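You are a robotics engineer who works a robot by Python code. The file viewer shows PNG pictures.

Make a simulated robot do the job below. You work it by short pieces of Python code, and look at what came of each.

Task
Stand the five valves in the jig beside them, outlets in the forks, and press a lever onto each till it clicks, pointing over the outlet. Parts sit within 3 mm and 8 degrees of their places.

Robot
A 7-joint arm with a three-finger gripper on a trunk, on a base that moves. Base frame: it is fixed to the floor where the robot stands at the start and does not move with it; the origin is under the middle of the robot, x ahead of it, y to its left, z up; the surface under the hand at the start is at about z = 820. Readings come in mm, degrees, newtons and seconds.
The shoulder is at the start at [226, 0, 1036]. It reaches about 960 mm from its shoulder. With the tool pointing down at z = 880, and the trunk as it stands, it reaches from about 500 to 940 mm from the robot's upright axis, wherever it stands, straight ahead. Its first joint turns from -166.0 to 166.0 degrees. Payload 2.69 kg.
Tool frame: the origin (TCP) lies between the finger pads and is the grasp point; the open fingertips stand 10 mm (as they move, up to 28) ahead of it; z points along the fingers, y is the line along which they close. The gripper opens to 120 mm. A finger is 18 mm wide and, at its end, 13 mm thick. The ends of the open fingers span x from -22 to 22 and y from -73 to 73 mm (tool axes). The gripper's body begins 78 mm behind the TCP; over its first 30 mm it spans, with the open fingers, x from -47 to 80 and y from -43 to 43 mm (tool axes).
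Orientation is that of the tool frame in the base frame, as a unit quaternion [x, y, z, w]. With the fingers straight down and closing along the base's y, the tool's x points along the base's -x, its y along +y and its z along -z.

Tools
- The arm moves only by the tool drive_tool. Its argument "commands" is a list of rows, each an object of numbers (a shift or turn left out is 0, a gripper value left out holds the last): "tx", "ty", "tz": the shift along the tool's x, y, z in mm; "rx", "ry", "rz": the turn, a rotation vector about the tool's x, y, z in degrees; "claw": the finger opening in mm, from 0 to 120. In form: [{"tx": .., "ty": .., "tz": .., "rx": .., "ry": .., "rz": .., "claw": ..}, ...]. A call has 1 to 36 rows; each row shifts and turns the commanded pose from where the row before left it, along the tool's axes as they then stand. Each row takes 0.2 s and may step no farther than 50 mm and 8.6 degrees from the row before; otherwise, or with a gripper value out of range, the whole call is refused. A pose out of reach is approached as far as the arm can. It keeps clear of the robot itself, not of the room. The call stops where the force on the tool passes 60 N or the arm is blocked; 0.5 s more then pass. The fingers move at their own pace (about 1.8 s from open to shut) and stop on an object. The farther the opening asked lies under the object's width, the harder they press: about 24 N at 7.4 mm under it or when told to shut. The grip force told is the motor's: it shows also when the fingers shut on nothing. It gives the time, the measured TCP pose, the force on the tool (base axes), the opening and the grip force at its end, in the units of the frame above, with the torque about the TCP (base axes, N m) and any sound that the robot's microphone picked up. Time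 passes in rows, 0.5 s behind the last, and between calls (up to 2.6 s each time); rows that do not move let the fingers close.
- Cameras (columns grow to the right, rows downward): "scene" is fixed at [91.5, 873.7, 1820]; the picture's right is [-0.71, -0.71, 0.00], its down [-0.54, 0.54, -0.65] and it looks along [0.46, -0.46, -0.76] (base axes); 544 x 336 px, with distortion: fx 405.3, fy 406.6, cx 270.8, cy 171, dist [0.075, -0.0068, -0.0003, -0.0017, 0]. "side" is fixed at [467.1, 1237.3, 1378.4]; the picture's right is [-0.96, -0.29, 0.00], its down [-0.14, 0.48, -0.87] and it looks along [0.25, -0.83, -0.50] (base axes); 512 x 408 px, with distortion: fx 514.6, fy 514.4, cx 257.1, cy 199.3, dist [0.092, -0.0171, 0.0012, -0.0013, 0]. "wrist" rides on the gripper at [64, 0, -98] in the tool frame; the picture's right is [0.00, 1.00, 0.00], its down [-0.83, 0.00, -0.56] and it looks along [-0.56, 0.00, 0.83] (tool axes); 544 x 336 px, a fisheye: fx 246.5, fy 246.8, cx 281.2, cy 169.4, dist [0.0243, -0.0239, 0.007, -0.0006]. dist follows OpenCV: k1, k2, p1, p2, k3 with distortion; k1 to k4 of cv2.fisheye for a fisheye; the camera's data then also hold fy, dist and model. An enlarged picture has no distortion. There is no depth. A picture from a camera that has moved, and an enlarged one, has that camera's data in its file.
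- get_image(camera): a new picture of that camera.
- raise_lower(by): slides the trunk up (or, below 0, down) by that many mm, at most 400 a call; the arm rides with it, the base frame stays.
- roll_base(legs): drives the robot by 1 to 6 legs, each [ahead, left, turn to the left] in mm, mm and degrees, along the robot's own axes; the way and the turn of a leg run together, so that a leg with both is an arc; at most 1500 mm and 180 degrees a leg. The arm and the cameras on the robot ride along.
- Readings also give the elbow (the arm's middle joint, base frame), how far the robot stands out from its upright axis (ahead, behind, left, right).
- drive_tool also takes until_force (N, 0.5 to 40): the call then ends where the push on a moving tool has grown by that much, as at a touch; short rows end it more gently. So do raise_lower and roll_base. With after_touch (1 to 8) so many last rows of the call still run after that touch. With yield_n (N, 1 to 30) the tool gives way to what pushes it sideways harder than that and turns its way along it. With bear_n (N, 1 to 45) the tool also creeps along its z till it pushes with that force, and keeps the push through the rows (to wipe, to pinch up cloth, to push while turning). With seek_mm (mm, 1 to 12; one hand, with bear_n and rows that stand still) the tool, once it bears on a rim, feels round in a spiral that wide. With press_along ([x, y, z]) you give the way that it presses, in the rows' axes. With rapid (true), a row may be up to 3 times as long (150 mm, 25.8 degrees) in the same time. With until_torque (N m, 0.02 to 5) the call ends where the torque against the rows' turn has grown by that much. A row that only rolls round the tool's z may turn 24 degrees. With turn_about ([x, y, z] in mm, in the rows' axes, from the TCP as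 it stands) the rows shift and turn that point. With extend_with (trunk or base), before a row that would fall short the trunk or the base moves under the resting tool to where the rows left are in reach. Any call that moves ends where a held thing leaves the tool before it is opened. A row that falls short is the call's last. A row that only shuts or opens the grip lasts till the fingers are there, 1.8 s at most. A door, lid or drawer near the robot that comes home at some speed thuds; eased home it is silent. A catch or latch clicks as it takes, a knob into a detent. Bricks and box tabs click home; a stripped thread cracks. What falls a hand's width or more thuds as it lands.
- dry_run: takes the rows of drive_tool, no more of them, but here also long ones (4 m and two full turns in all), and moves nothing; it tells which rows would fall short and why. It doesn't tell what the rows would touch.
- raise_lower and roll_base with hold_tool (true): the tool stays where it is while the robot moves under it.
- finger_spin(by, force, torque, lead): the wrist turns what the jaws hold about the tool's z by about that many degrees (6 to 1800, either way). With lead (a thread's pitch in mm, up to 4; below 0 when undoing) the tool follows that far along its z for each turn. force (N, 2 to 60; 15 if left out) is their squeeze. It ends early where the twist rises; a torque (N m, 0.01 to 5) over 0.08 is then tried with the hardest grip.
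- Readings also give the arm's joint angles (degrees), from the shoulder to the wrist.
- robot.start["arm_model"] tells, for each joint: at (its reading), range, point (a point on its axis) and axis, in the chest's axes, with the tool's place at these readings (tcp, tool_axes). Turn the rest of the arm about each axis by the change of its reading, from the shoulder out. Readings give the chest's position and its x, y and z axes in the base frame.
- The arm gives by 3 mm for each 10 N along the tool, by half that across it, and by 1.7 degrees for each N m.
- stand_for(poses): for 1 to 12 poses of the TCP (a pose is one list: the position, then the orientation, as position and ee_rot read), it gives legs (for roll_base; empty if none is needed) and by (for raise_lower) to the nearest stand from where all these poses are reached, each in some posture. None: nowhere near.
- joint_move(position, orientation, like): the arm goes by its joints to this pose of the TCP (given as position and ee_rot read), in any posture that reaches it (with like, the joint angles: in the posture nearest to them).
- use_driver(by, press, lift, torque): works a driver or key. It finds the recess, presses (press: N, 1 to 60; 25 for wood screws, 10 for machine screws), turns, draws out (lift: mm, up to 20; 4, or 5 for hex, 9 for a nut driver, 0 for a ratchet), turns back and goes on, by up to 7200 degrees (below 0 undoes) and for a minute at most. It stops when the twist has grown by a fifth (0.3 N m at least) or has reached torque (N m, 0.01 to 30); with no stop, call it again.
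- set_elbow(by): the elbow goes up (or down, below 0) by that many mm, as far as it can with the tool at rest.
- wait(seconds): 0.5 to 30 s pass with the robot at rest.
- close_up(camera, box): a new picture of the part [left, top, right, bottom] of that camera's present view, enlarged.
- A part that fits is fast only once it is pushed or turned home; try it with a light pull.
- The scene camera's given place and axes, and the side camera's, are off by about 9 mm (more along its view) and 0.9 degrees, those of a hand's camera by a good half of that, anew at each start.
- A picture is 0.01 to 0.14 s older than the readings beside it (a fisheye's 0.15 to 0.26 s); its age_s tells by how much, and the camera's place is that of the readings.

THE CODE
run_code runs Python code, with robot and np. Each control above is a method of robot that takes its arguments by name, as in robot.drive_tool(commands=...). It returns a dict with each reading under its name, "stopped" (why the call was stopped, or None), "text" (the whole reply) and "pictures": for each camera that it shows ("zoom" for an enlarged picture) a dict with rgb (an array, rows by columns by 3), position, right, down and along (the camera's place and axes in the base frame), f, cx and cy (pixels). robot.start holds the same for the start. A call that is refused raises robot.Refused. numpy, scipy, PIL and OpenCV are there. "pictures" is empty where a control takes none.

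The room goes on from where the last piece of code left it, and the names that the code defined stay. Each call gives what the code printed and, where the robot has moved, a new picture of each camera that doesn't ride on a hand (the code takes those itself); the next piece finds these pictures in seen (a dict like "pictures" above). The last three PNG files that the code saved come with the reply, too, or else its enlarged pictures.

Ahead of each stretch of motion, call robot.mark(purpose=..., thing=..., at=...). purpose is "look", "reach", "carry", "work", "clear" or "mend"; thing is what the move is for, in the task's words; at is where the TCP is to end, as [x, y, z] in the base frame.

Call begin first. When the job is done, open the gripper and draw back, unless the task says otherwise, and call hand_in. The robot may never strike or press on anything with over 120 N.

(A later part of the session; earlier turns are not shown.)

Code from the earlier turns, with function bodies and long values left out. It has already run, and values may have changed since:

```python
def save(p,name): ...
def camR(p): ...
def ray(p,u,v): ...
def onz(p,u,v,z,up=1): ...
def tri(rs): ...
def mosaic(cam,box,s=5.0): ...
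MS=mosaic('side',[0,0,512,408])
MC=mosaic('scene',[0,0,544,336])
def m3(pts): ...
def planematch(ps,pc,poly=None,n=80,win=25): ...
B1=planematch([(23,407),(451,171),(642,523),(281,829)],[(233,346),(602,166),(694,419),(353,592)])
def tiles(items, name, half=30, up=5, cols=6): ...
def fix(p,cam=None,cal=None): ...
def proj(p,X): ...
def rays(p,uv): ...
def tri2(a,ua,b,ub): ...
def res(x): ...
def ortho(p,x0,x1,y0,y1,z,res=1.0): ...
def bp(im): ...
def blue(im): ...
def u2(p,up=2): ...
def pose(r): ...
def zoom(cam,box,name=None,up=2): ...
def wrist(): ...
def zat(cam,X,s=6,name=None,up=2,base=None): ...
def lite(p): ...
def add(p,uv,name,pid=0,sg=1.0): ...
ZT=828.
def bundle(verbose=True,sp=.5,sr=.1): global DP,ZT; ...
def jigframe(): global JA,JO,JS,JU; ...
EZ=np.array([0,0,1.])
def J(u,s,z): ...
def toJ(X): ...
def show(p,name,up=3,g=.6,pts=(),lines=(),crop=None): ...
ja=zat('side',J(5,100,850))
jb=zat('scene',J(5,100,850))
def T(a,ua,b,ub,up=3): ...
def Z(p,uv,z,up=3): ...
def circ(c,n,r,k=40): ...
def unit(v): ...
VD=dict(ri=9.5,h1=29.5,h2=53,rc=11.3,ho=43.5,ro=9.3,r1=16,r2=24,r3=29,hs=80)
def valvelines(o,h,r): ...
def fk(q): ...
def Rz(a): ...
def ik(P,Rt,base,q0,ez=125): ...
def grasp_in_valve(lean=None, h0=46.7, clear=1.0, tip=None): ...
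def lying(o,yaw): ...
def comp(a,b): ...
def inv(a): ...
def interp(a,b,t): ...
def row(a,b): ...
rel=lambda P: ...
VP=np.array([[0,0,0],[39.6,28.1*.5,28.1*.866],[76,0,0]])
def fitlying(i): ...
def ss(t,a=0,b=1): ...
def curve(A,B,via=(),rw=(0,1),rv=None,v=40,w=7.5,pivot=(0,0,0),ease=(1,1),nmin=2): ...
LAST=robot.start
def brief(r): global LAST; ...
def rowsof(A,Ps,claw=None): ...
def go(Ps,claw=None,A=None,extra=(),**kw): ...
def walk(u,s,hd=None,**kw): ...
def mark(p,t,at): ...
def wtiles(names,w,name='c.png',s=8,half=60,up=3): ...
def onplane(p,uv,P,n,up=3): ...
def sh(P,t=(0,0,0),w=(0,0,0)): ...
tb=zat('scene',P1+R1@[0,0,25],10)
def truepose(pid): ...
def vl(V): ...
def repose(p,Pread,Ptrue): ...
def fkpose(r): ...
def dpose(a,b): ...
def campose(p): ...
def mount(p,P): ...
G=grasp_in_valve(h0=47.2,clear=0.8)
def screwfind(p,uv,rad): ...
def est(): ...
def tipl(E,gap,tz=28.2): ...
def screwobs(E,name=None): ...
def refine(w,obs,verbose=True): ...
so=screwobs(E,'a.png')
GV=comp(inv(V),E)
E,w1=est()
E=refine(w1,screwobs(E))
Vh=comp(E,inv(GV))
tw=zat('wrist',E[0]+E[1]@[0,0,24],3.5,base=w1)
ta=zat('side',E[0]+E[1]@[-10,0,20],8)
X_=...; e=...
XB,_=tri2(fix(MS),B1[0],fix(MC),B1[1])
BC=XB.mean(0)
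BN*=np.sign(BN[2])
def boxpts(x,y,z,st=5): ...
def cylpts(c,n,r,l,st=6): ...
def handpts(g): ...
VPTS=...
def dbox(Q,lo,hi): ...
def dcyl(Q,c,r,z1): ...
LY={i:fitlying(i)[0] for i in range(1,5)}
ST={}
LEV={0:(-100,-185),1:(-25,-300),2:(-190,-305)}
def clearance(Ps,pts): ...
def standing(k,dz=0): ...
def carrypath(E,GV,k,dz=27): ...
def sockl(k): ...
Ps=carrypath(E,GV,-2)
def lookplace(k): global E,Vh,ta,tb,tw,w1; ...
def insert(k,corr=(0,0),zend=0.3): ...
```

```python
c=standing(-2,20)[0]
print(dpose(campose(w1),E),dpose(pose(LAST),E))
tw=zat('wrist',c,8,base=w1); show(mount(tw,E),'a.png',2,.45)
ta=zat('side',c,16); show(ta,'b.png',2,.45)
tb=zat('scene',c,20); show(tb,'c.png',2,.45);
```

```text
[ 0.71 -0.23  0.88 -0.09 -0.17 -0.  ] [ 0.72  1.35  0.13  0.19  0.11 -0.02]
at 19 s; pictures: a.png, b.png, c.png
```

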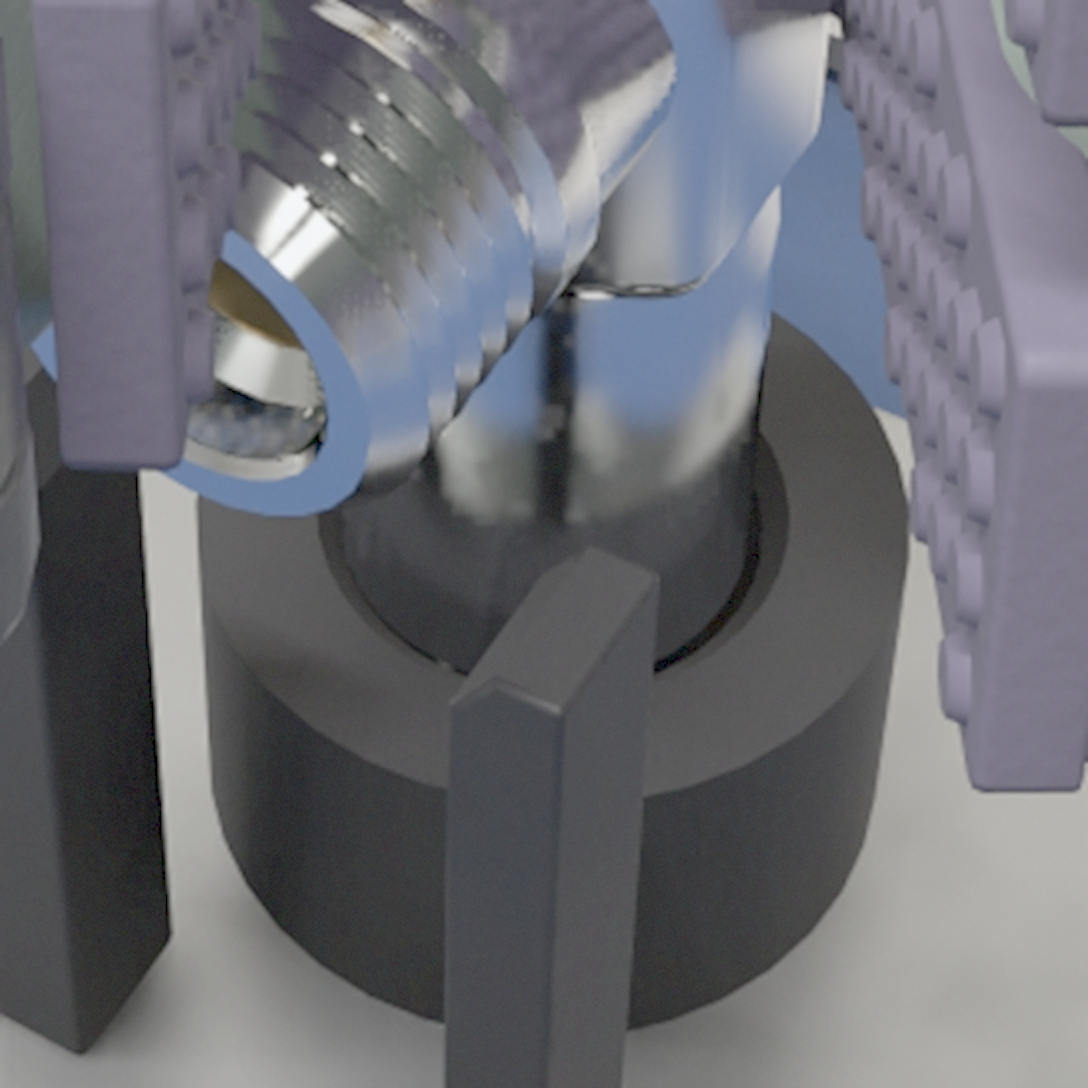

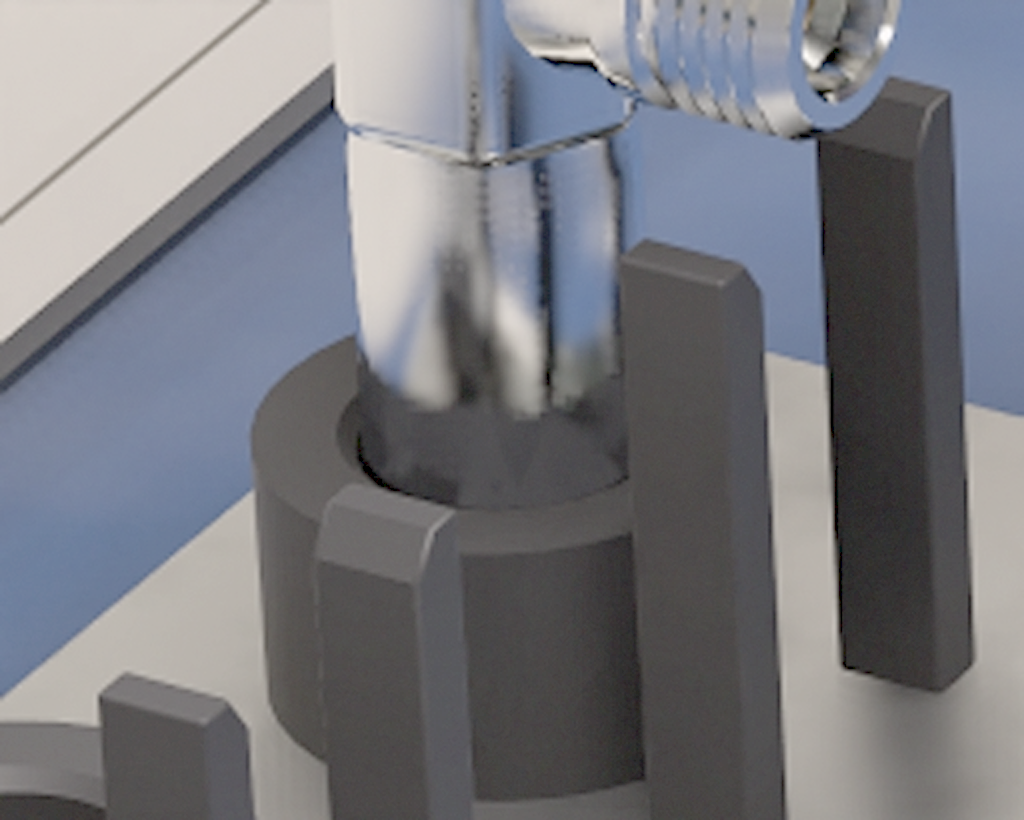

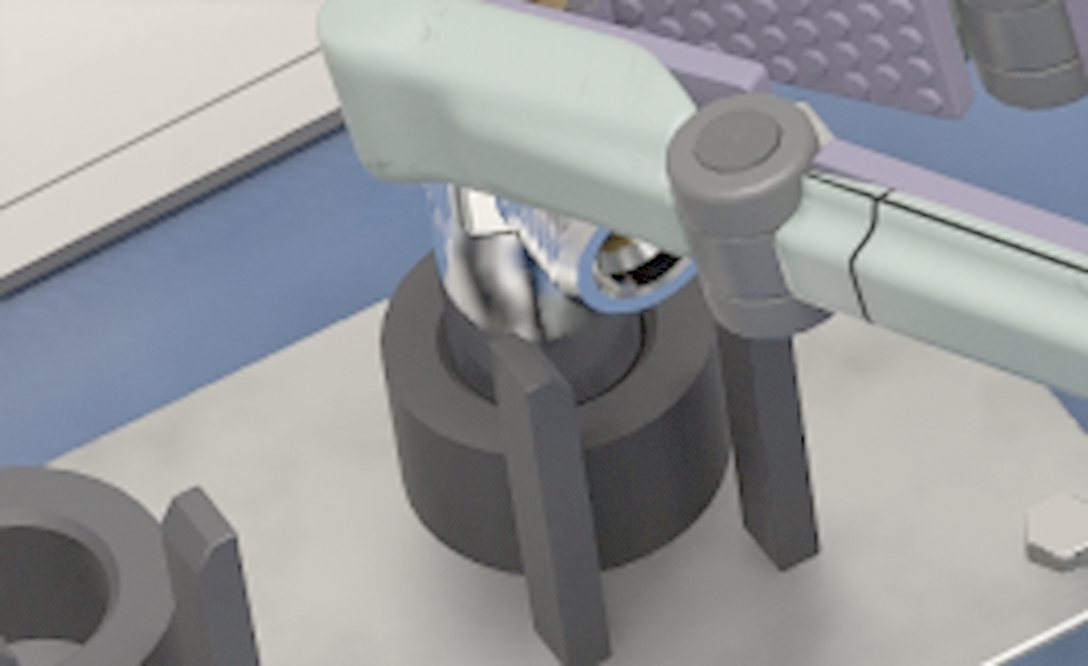

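```python
d=-1.1*JS-0.3*JU
r=go([sh(E,w=d-z*EZ) for z in (0,.3,1.3,2.6,4.5,7.5,11,14,16.3,17.6,18.3)],A=E,until_force=5)
lookplace(-2)
```

```text
t 21.8 pos [816.6, 363.7, 890.3] J [  -9.4 -134.6  890.3] F [1.3, -0.4, 0.9] T [-0.07, -0.04, -0.02] gap 21.6 20.6 q [81.5, 57.9, -76.8, 97.9, -79.0, 32.6, -41.1] elb [246.7, 328.9, 851.0] STOP None {"joints allow a turn about the tool's z of": [320.0, -130.0]}
  n 11 err [1.41 1.48 1.33] [ 0.31  0.3  -0.19]
refine [-0.49 -0.96 -1.04 -0.08 -0.12  0.1 ] res [ 0.1  0.   0.3  0.1  0.1  0.4  1.   0.2 -0.4 -0.6 -0.4 -0.6 -0.5 -0.3 -0.1  0.1]
valve-seat u,s,z [ 0.12 -0.62  0.65] [-0.11 -0.14 -0.06]
at 22 s; pictures: scene, side, a.png, b.png, c.png
```

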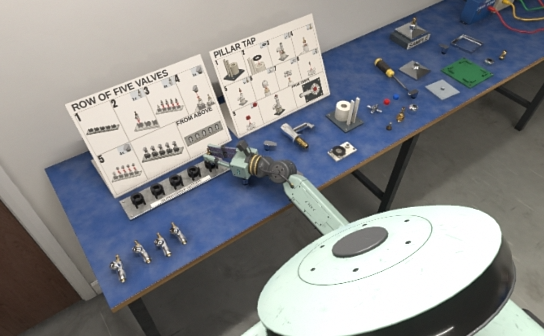

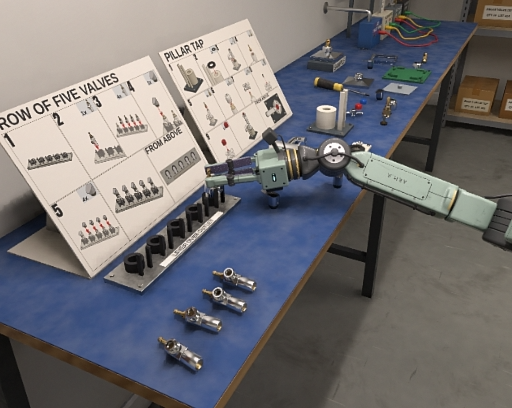

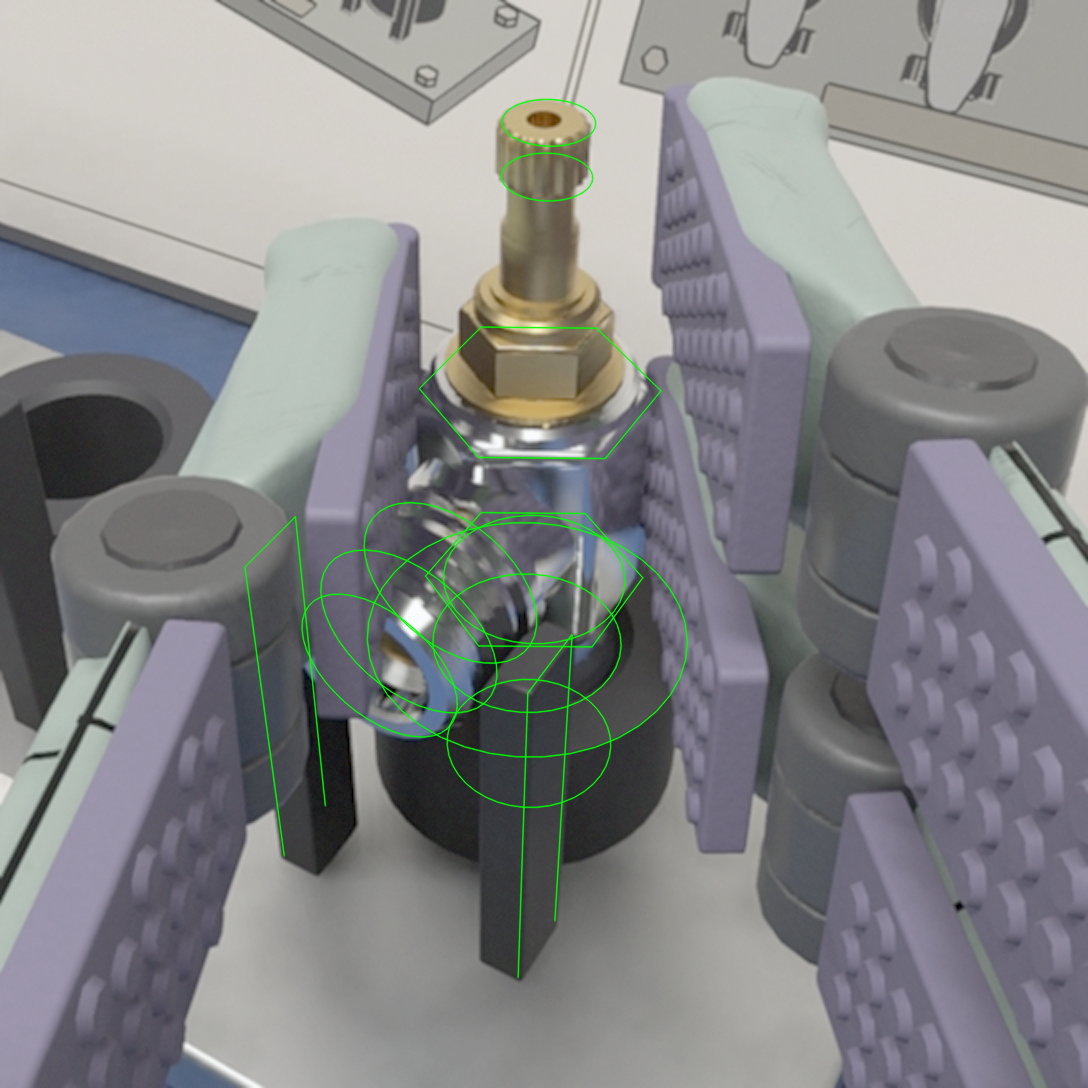

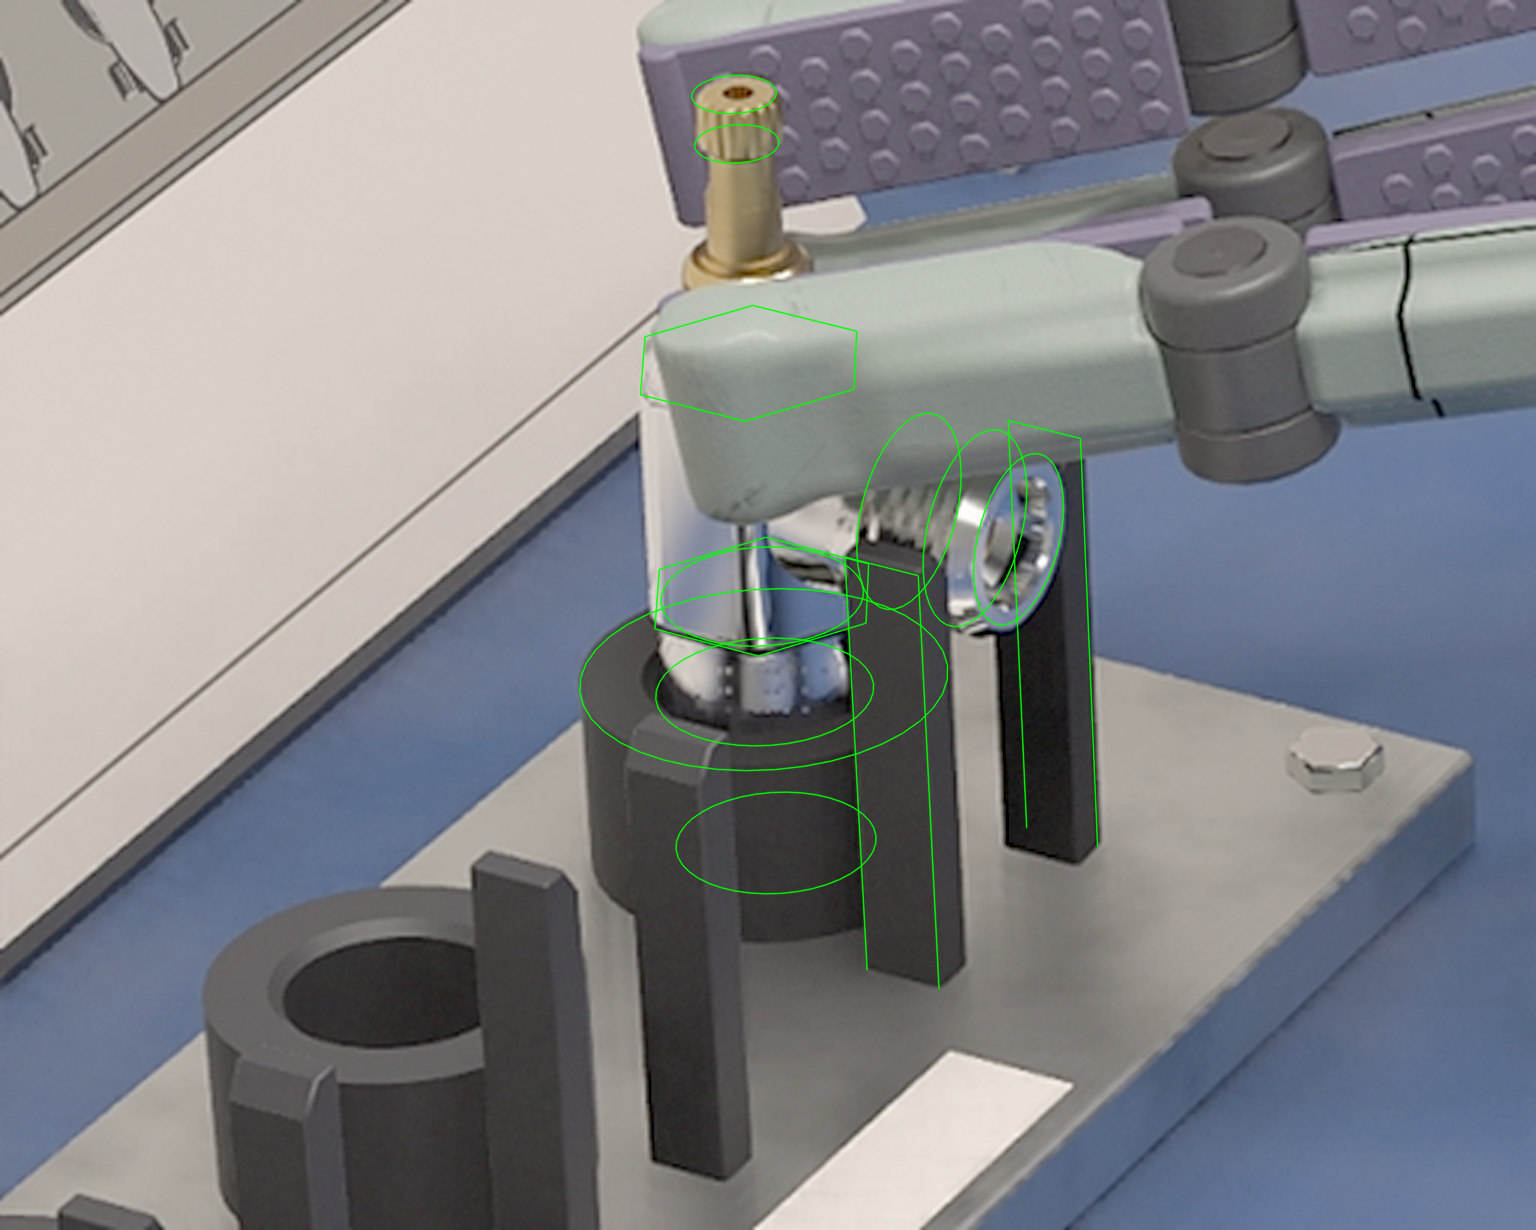

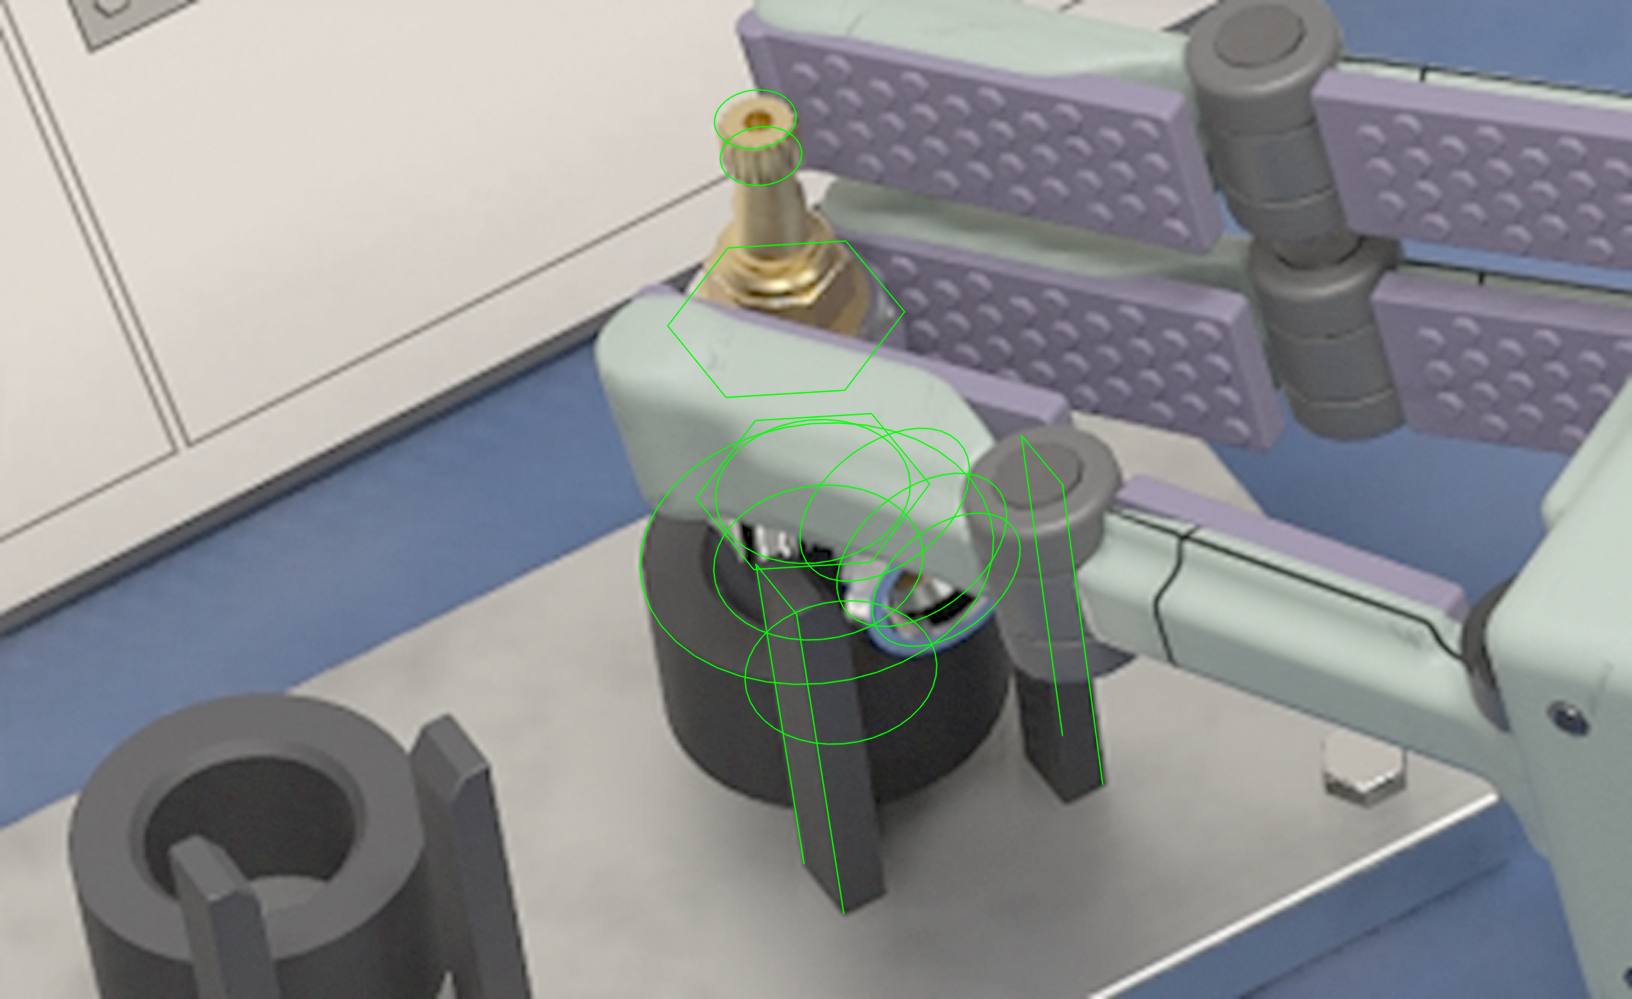

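```python
def release(k,claw=35):
    global E
    B=sh(E,(0,0,-22),w=(0,0,16))
    mark('clear','valve in the jig',B[0])
    Ps=curve(E,B,via=[sh(E,(0,0,-10),w=(0,0,3))[0]],v=16,ease=(1,0))
    return Ps,B
def nextpath(B,i):
    V=fitlying(i)[0]; V[0][2]=ZT+10; GP=comp(V,G); tg=sh(GP,(0.3,0,-3.5))
    return V,GP,curve(B,tg,via=[sh(B,(0,0,-30),w=(0,0,40))[0],sh(GP,(2,0,-130))[0],sh(GP,(2,0,-100))[0],sh(GP,(2,0,-50))[0]],rw=(0,.75),v=32,w=7.8)
Pr,B=release(-2); V,GP,Ps=nextpath(B,1); ST[-2]=False
print(len(Pr),len(Ps),clearance([E]+Pr,handpts(35)),clearance([B]+Ps,handpts(35)))
```

```text
3 17 {'table': 39.2, 'board': 58.5, 'posts': 5.3, 'sockets': 15.6, 'lying': 202.3, 'standing': 5.5, 'levers': 8.2} {'table': 4.0, 'board': 86.4, 'posts': 18.3, 'sockets': 38.3, 'lying': -1.5, 'standing': 15.3, 'levers': 30.1}
at 22 s; pictures: none, as the robot has not moved
```

```python
def release(k,claw=35):
    B=sh(E,(0,0,-22),w=(0,0,16))
    mark('clear','valve in the jig',B[0])
    Ps=curve(E,B,via=[sh(E,(0,0,-10),w=(0,0,3))[0]],v=20)
    r=robot.drive_tool(commands=[{'claw':claw}]+rowsof(E,Ps)); brief(r); ST[k]=False
    return B
def lookpick():
    global E,w1,tw,ta,so
    E,w1=est(); so=screwobs(E); E=refine(w1,so); print(dpose(E,GP), 'in valve',V[1].T@(E[0]-GP[0]))
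    tw=zat('wrist',E[0]+E[1]@[0,0,24],3.5,base=w1); show(mount(tw,E),'a.png',2,.6,lines=vl(V))
    print('pred',((proj(fix(mount(tw,E)),[V[0]+V[1]@[78.5,0,0],V[0]+V[1]@VP[1]])+.5)*2-.5).round(0))
    ta=zat('side',E[0]+E[1]@[0,0,20],8); show(ta,'b.png',2,.7,lines=vl(V))
NAMES=['first','second','third','fourth','fifth']
def reachvalve(B,i):
    global V,GP
    LY.pop(i,None); V,GP,Ps=nextpath(B,i); c=clearance([B]+Ps,handpts(35)); print(c); assert min(c.values())>3.5
    mark('reach',NAMES[i]+' valve',GP[0]); go(Ps,A=B); lookpick()
B=release(-2); reachvalve(B,1)
show(zat('side',standing(-2,40)[0],8),'c.png',2,.6,lines=vl(standing(-2)));
```

```text
t 23.6 pos [794.3, 356.1, 909.3] J [ -30.  -146.   909.3] F [-0.5, 0.3, -0.3] T [-0.01, 0.0, 0.0] gap 34.6 0.1 q [84.8, 58.9, -76.4, 100.9, -78.4, 34.2, -39.3] elb [224.5, 323.2, 858.3] STOP None {"joints allow a turn about the tool's z of": [320.0, -130.0]}
{'table': 4.0, 'board': 86.4, 'posts': 18.3, 'sockets': 38.3, 'lying': 5.8, 'standing': 15.3, 'levers': 30.1}
t 27.4 pos [726.7, 596.0, 856.3] J [-139.3   78.   856.3] F [0.3, -0.9, 0.1] T [0.0, -0.01, 0.03] gap 34.6 0.1 q [41.3, 103.4, -95.2, 92.6, -69.4, 90.4, 49.9] elb [467.7, 385.8, 1112.0] STOP None {"joints allow a turn about the tool's z of": [130.0, -220.0]}
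  n 17 err [-1.62  1.46  1.95] [0.08 0.17 0.09]
refine [ 0.51  0.54 -1.   -0.01 -0.04 -0.02] res [ 0.7 -0.1  0.3 -0.3  0.3  0.3 -1.1 -0.1]
[-0.25  1.84  4.35  0.06  0.13  0.07] in valve [-0.58  1.76  4.35]
pred [[575. 342.]
 [409. 866.]]
at 27 s; pictures: scene, side, a.png, b.png, c.png
```

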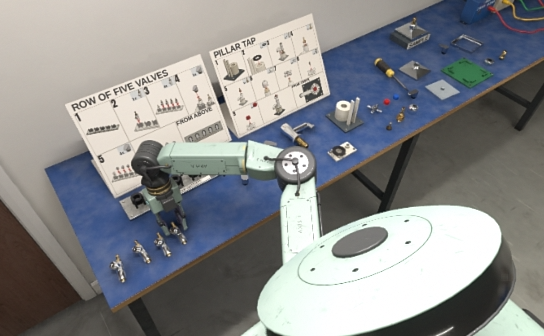

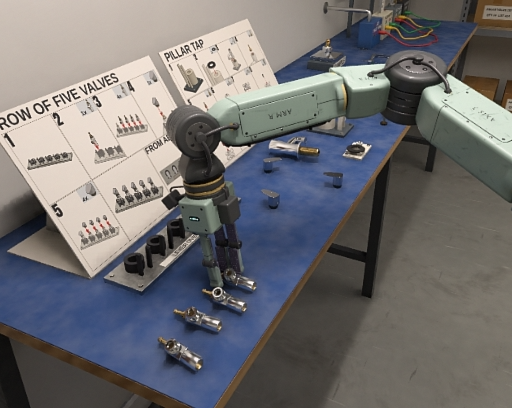

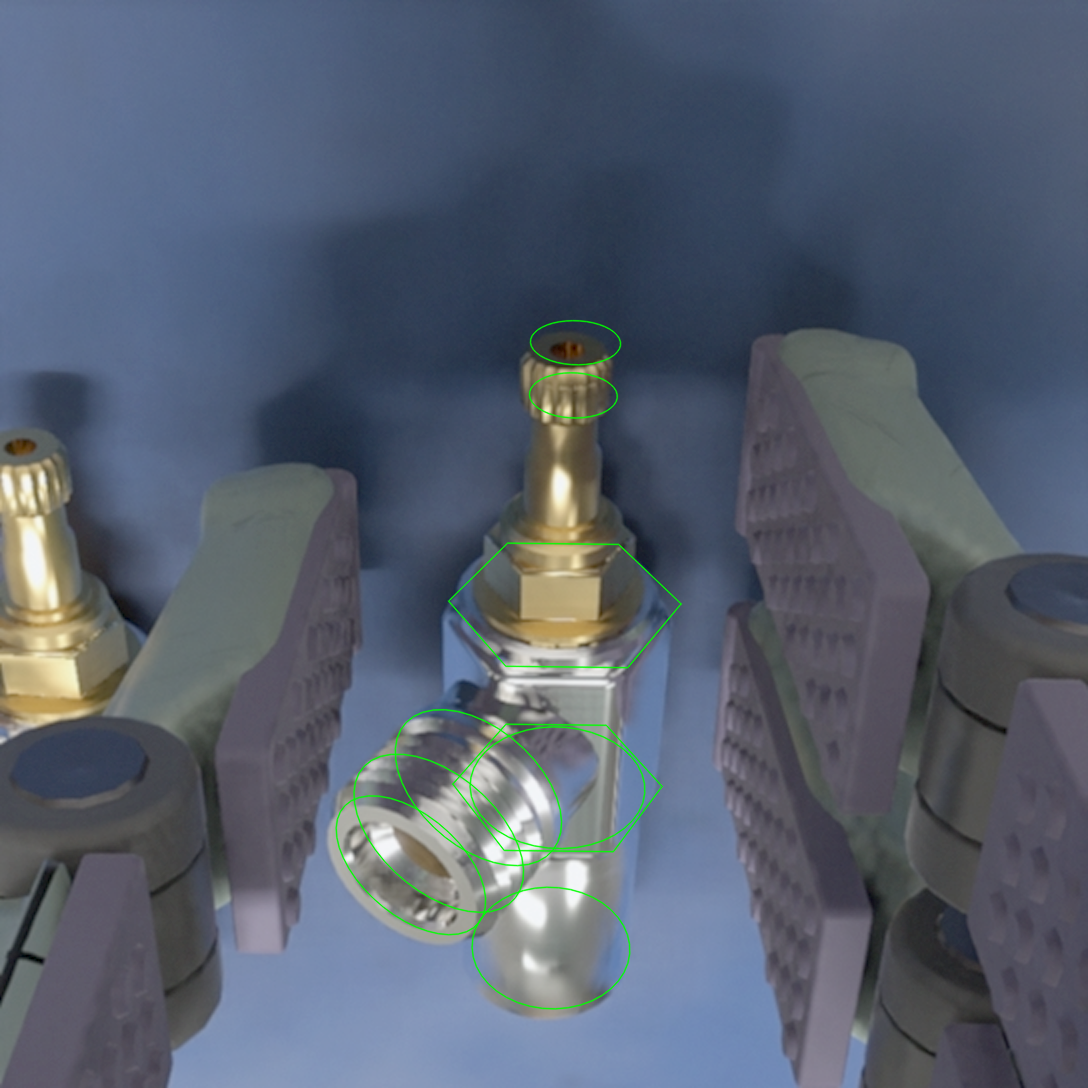

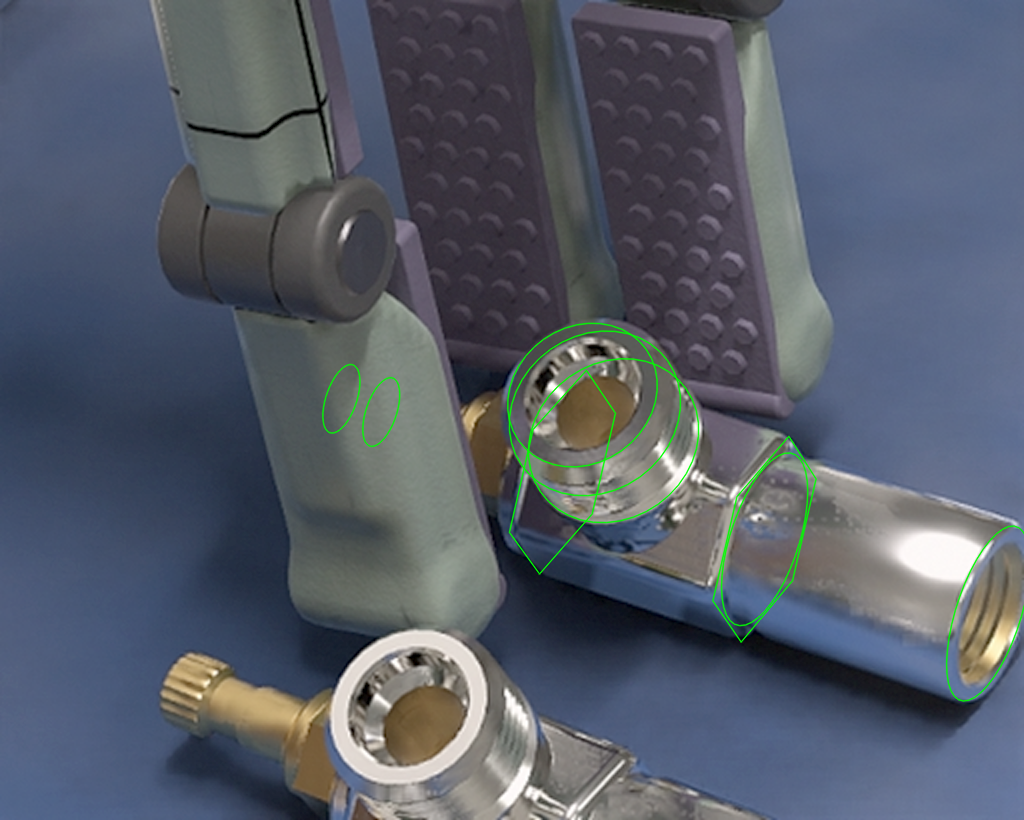

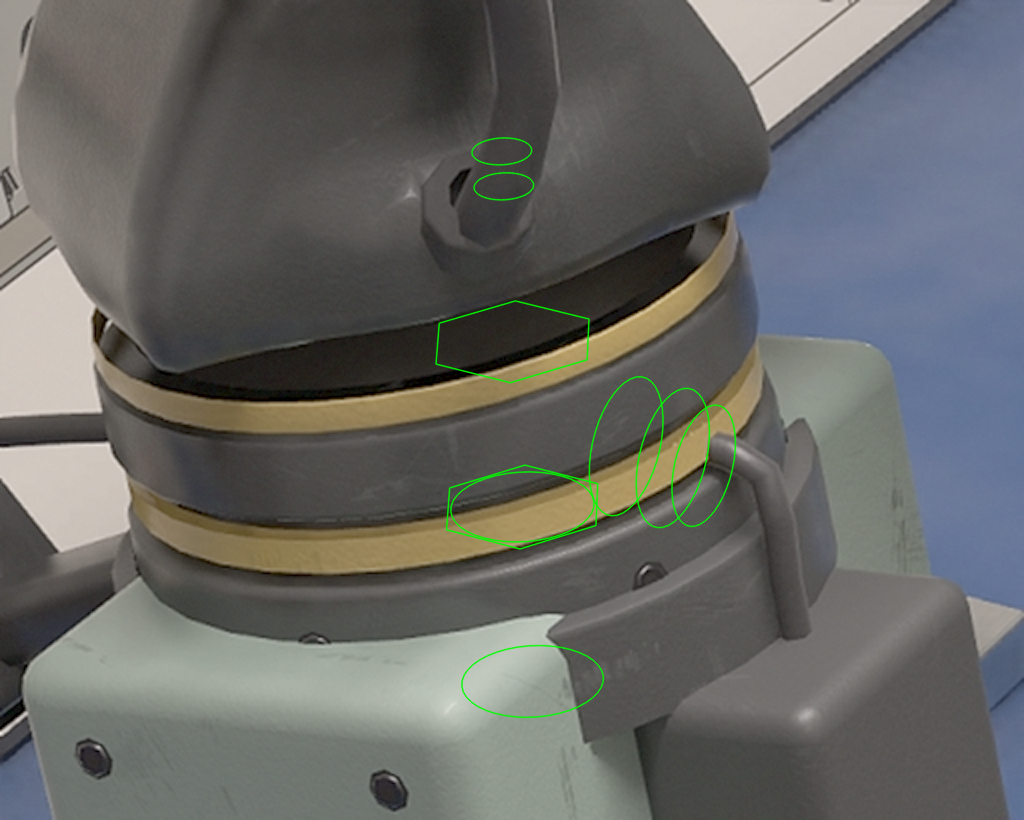

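```python
LOG=[]
def gripcarry(i,stem,outlet):
    global E,GV,w1
    E=refine(w1,so+[(tw,u2(stem),V[0]+V[1]@[78.5,0,0],'world',.7),(tw,u2(outlet),V[0]+V[1]@VP[1],'world',1)]); print('in valve',V[1].T@(E[0]-GP[0]))
    r=go([GP],A=E,extra=[{'claw':12}])
    E,w1=est(); E=refine(w1,screwobs(E)); print('gripped in valve',V[1].T@(E[0]-GP[0]),dpose(E,GP)[3:])
    assert 21<r['finger_gap']<22.3
    o,Rv=comp(inv(E),V); o[1]=0; h=unit(Rv[:,0]*[1,0,1]); y=unit(np.cross(Rv[:,2],h)); GV=inv((o,np.c_[h,y,np.cross(h,y)]))
    k=i-2; Ps=carrypath(E,GV,k,25.5); c1,c2=clearance([sh(E,w=(0,0,8))]+Ps[1:],handpts(22)),clearance([sh(E,w=(0,0,8))]+Ps[1:],(VPTS-GV[0])@GV[1]); print(c1,c2); assert min(*c1.values(),*c2.values())>5
    mark('carry',NAMES[i]+' valve',comp(standing(k),GV)[0]); go(Ps,A=E); lookplace(k)
    print('cam-E',dpose(campose(w1),E),'read-E',dpose(pose(LAST),E),'E-target',dpose(E,Ps[-1]))
gripcarry(1,(567,350),(404,874))
```

```text
refine [ 0.87 -0.12 -1.46 -0.03 -0.08 -0.04] res [ 0.4 -0.2  0.2 -0.6  0.3  0.5 -0.9 -0.1  0.6 -0.3 -0.7 -0.1]
in valve [-0.1   1.18  3.89]
t 28.3 pos [727.5, 595.8, 852.4] J [-138.5   77.9  852.4] F [0.5, 0.3, 0.4] T [-0.01, -0.01, 0.01] gap 21.6 22.1 q [41.4, 103.1, -95.5, 92.6, -69.7, 90.1, 49.7] elb [465.3, 384.3, 1113.7] STOP None {"joints allow a turn about the tool's z of": [130.0, -220.0]}
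  n 2 err [0.04 1.1  1.45] [0.08 0.17 0.09]
refine [ 0.41 -1.15 -0.63  0.12 -0.13 -0.05] res [ 0.4 -0.   0.1 -0.2  0.5  0.2 -1.2 -0.1]
gripped in valve [0.45 0.03 0.83] [0.19 0.04 0.04]
{'table': 17.2, 'board': 71.4, 'posts': 20.8, 'sockets': 40.1, 'lying': 13.7, 'standing': 17.6, 'levers': 37.1} {'table': 14.8, 'board': 57.9, 'posts': 12.1, 'sockets': 6.5, 'lying': 28.4, 'standing': 39.9, 'levers': 119.9}
t 32.4 pos [825.7, 423.5, 914.1] J [-11.1 -74.1 914.1] F [-1.0, 0.2, -2.0] T [0.01, -0.01, 0.02] gap 21.6 21.3 q [80.4, 65.7, -83.6, 105.8, -90.7, 23.1, -21.3] elb [250.3, 310.6, 891.2] STOP None {"joints allow a turn about the tool's z of": [340.0, -150.0]}
  n 18 err [-1.12 -0.19 -0.6 ] [-0.06 -0.12 -0.38]
refine [ 0.06  0.18 -0.88 -0.08 -0.1   0.1 ] res [ 0.6  0.5  0.6  0.4  0.7  0.8  1.3  0.6 -0.5 -1.1 -0.5 -1.2 -0.7 -0.9 -0.5 -0.4]
valve-seat u,s,z [-0.73 -0.4  24.08] [-0.14 -0.22 -0.28]
cam-E [-0.61  0.35  0.65 -0.04 -0.11  0.2 ] read-E [-0.06 -0.18  0.88  0.08  0.1  -0.1 ] E-target [-1.06 -0.02 -1.48 -0.14 -0.22 -0.28]
at 32 s; pictures: scene, side, a.png, b.png, c.png
```

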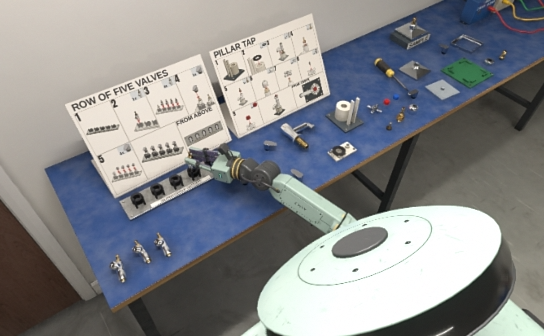

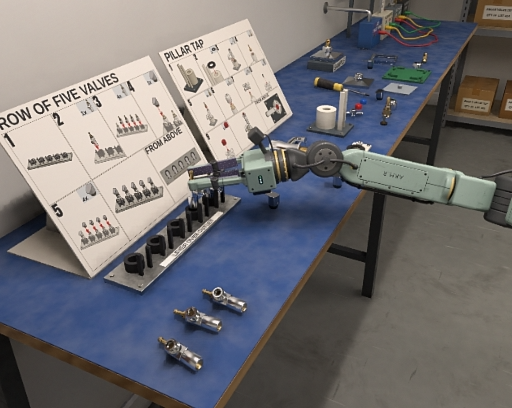

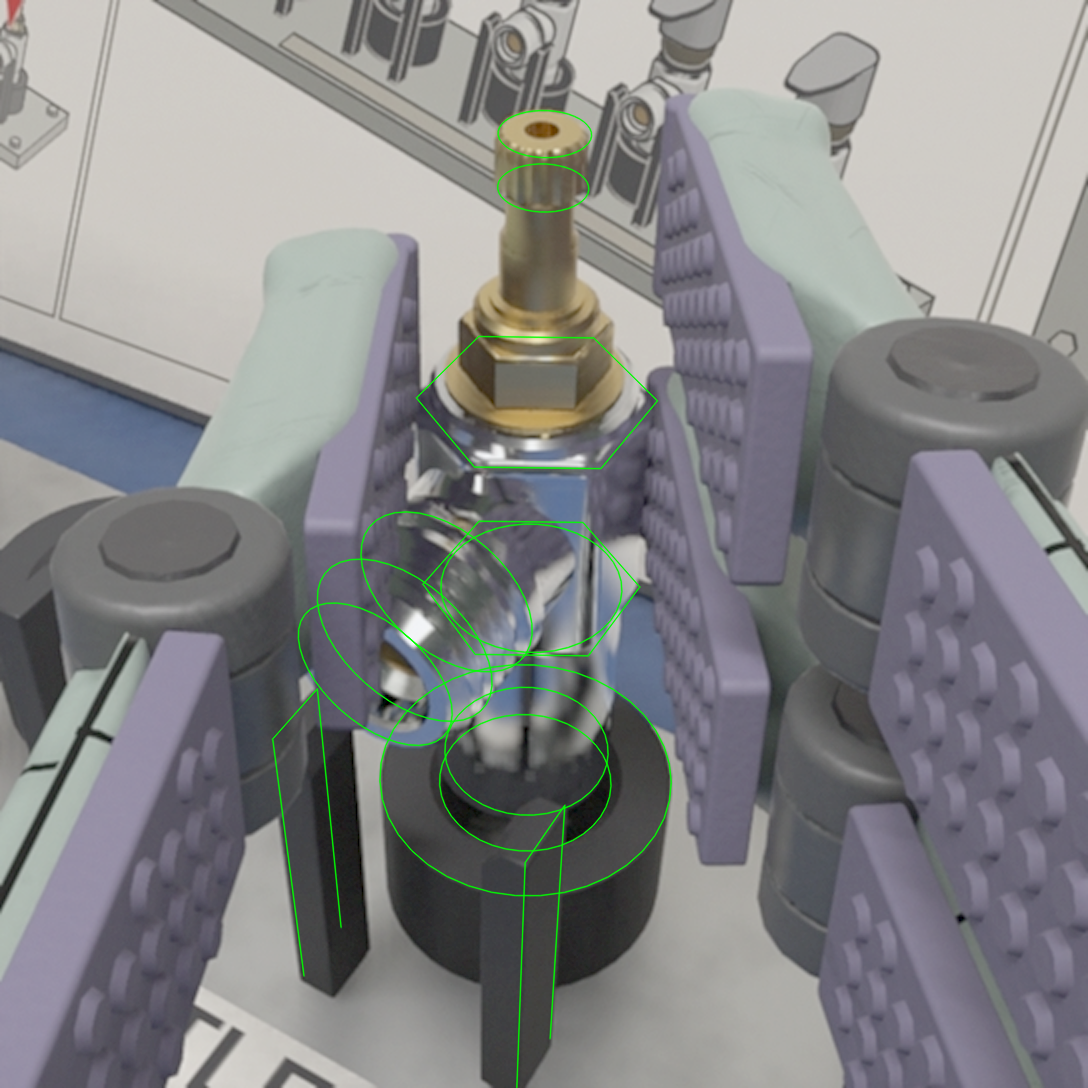

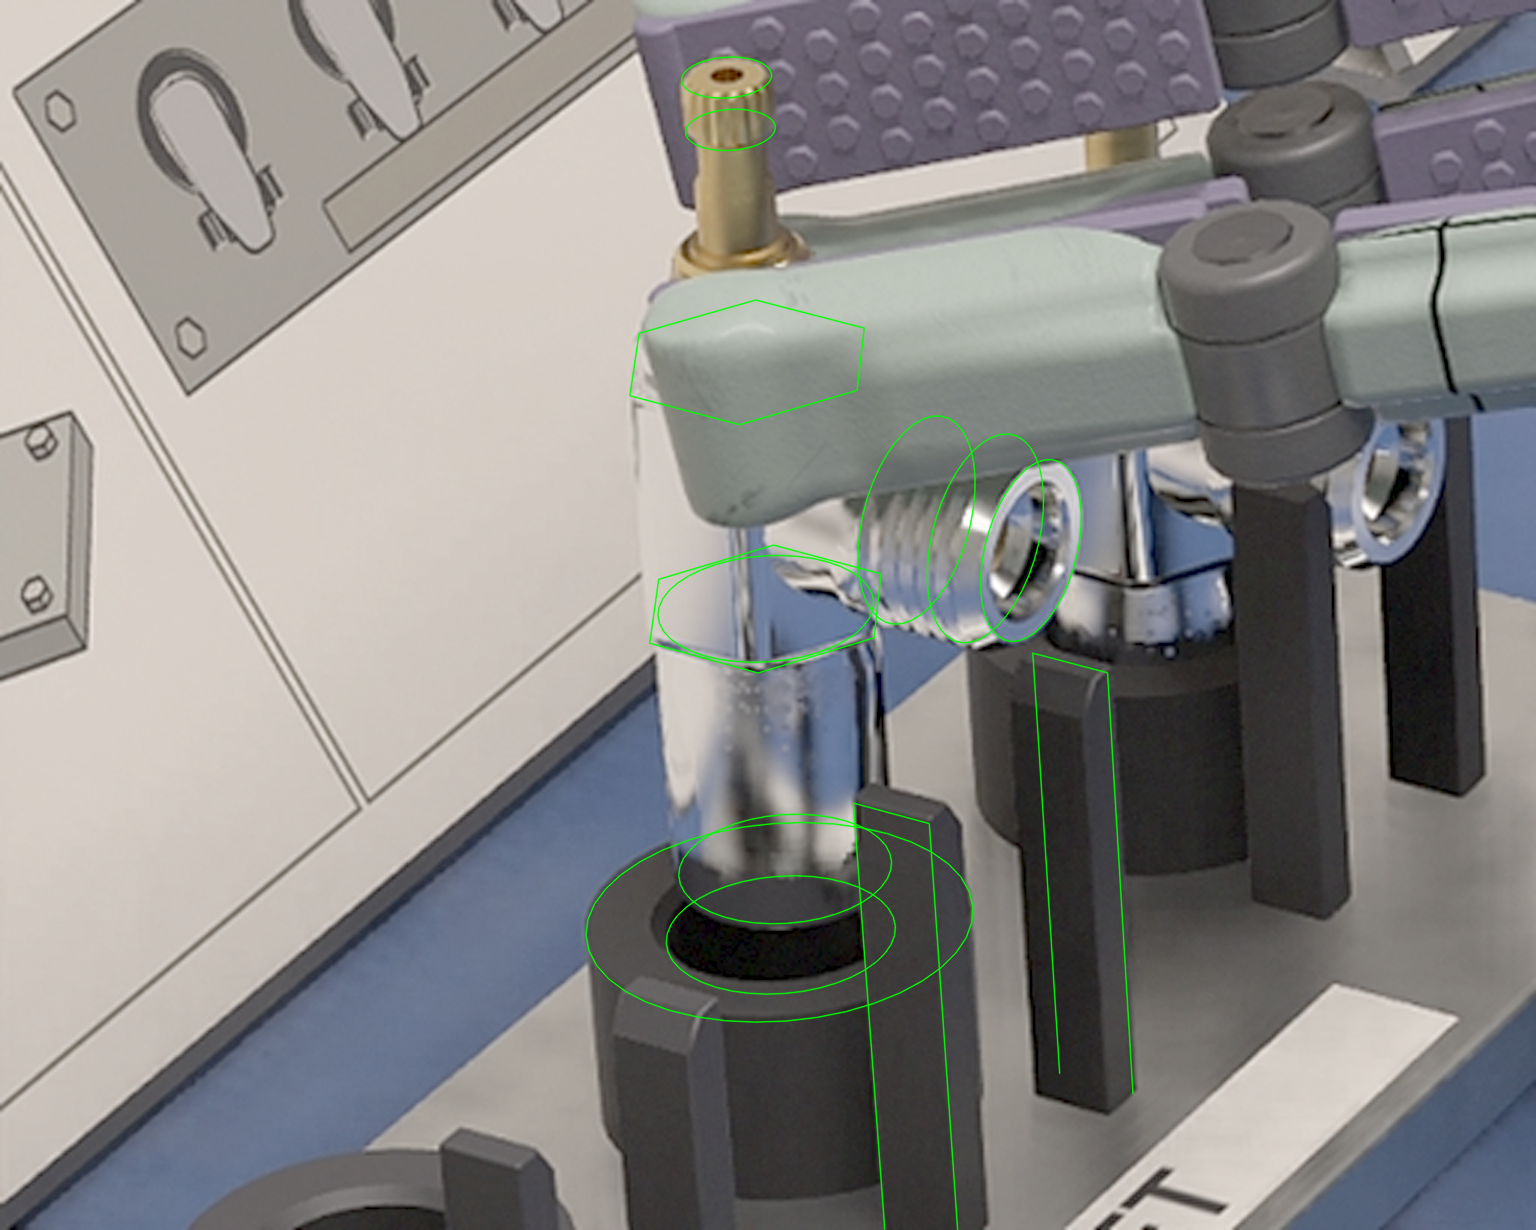

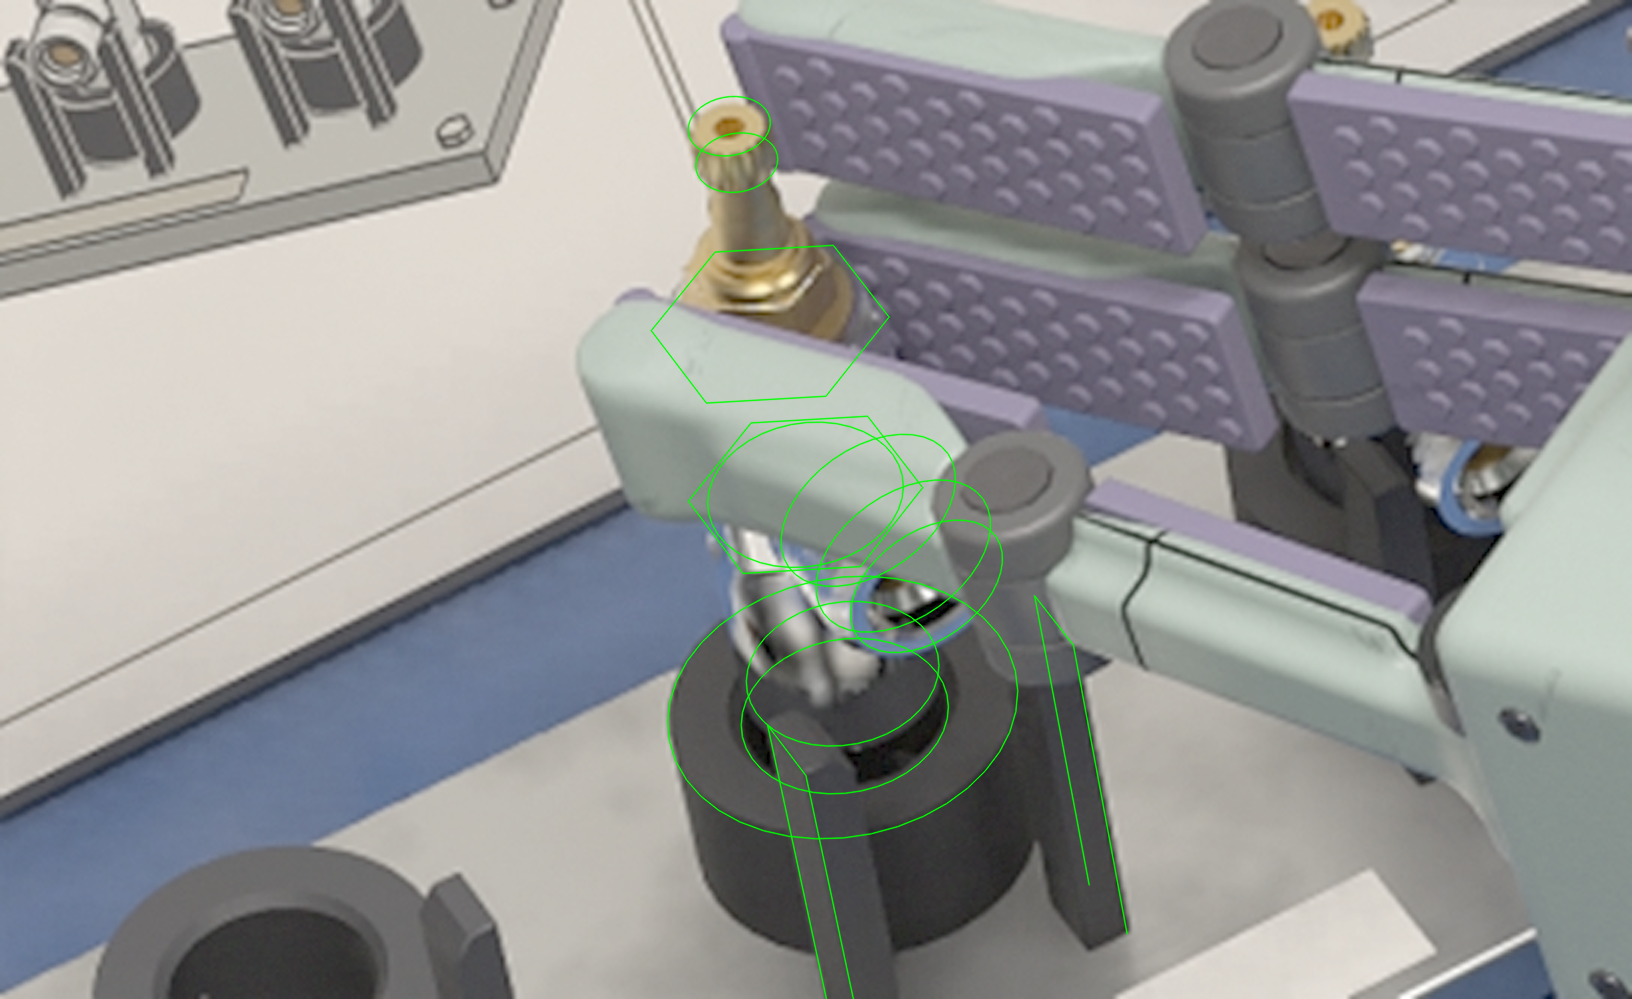

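```python
VD['ri']=9.65
def insert(k,corr=(0,0),zend=0.1):
    Vn=(Vh[0]+corr[0]*JU+corr[1]*JS,Vh[1]); g=comp(inv(Vn),E); z0=Vn[0][2]-standing(k)[0][2]
    zs=[z0-1.5,(z0+17.5)/2,18.8,17.3,15.5,12.5,8.5,4.8,2.2,.9,zend]
    return go([comp(standing(k,z),g) for z in zs],A=E,until_force=7)
r=insert(-1,(0.3,0.15))
lookplace(-1)
```

```text
t 34.8 pos [828.1, 422.2, 890.8] J [ -8.5 -74.9 890.8] F [0.3, 0.2, 0.6] T [0.0, 0.01, 0.0] gap 21.6 21.8 q [80.5, 63.0, -84.3, 104.1, -87.8, 23.6, -26.9] elb [252.1, 313.0, 874.1] STOP None {"joints allow a turn about the tool's z of": [340.0, -140.0]}
  n 11 err [ 1.6 -1.4  1.5] [0.34 0.29 0.33]
refine [-1.15  0.5  -0.72 -0.18 -0.13 -0.04] res [-0.   0.  -0.  -0.3 -0.4  0.4  0.3 -0.2  0.3 -0.1 -0.1 -0.5 -0.1  0.  -0.1  0.3]
valve-seat u,s,z [ 0.05 -0.72  0.83] [0.16 0.16 0.29]
at 35 s; pictures: scene, side, a.png, b.png, c.png
```

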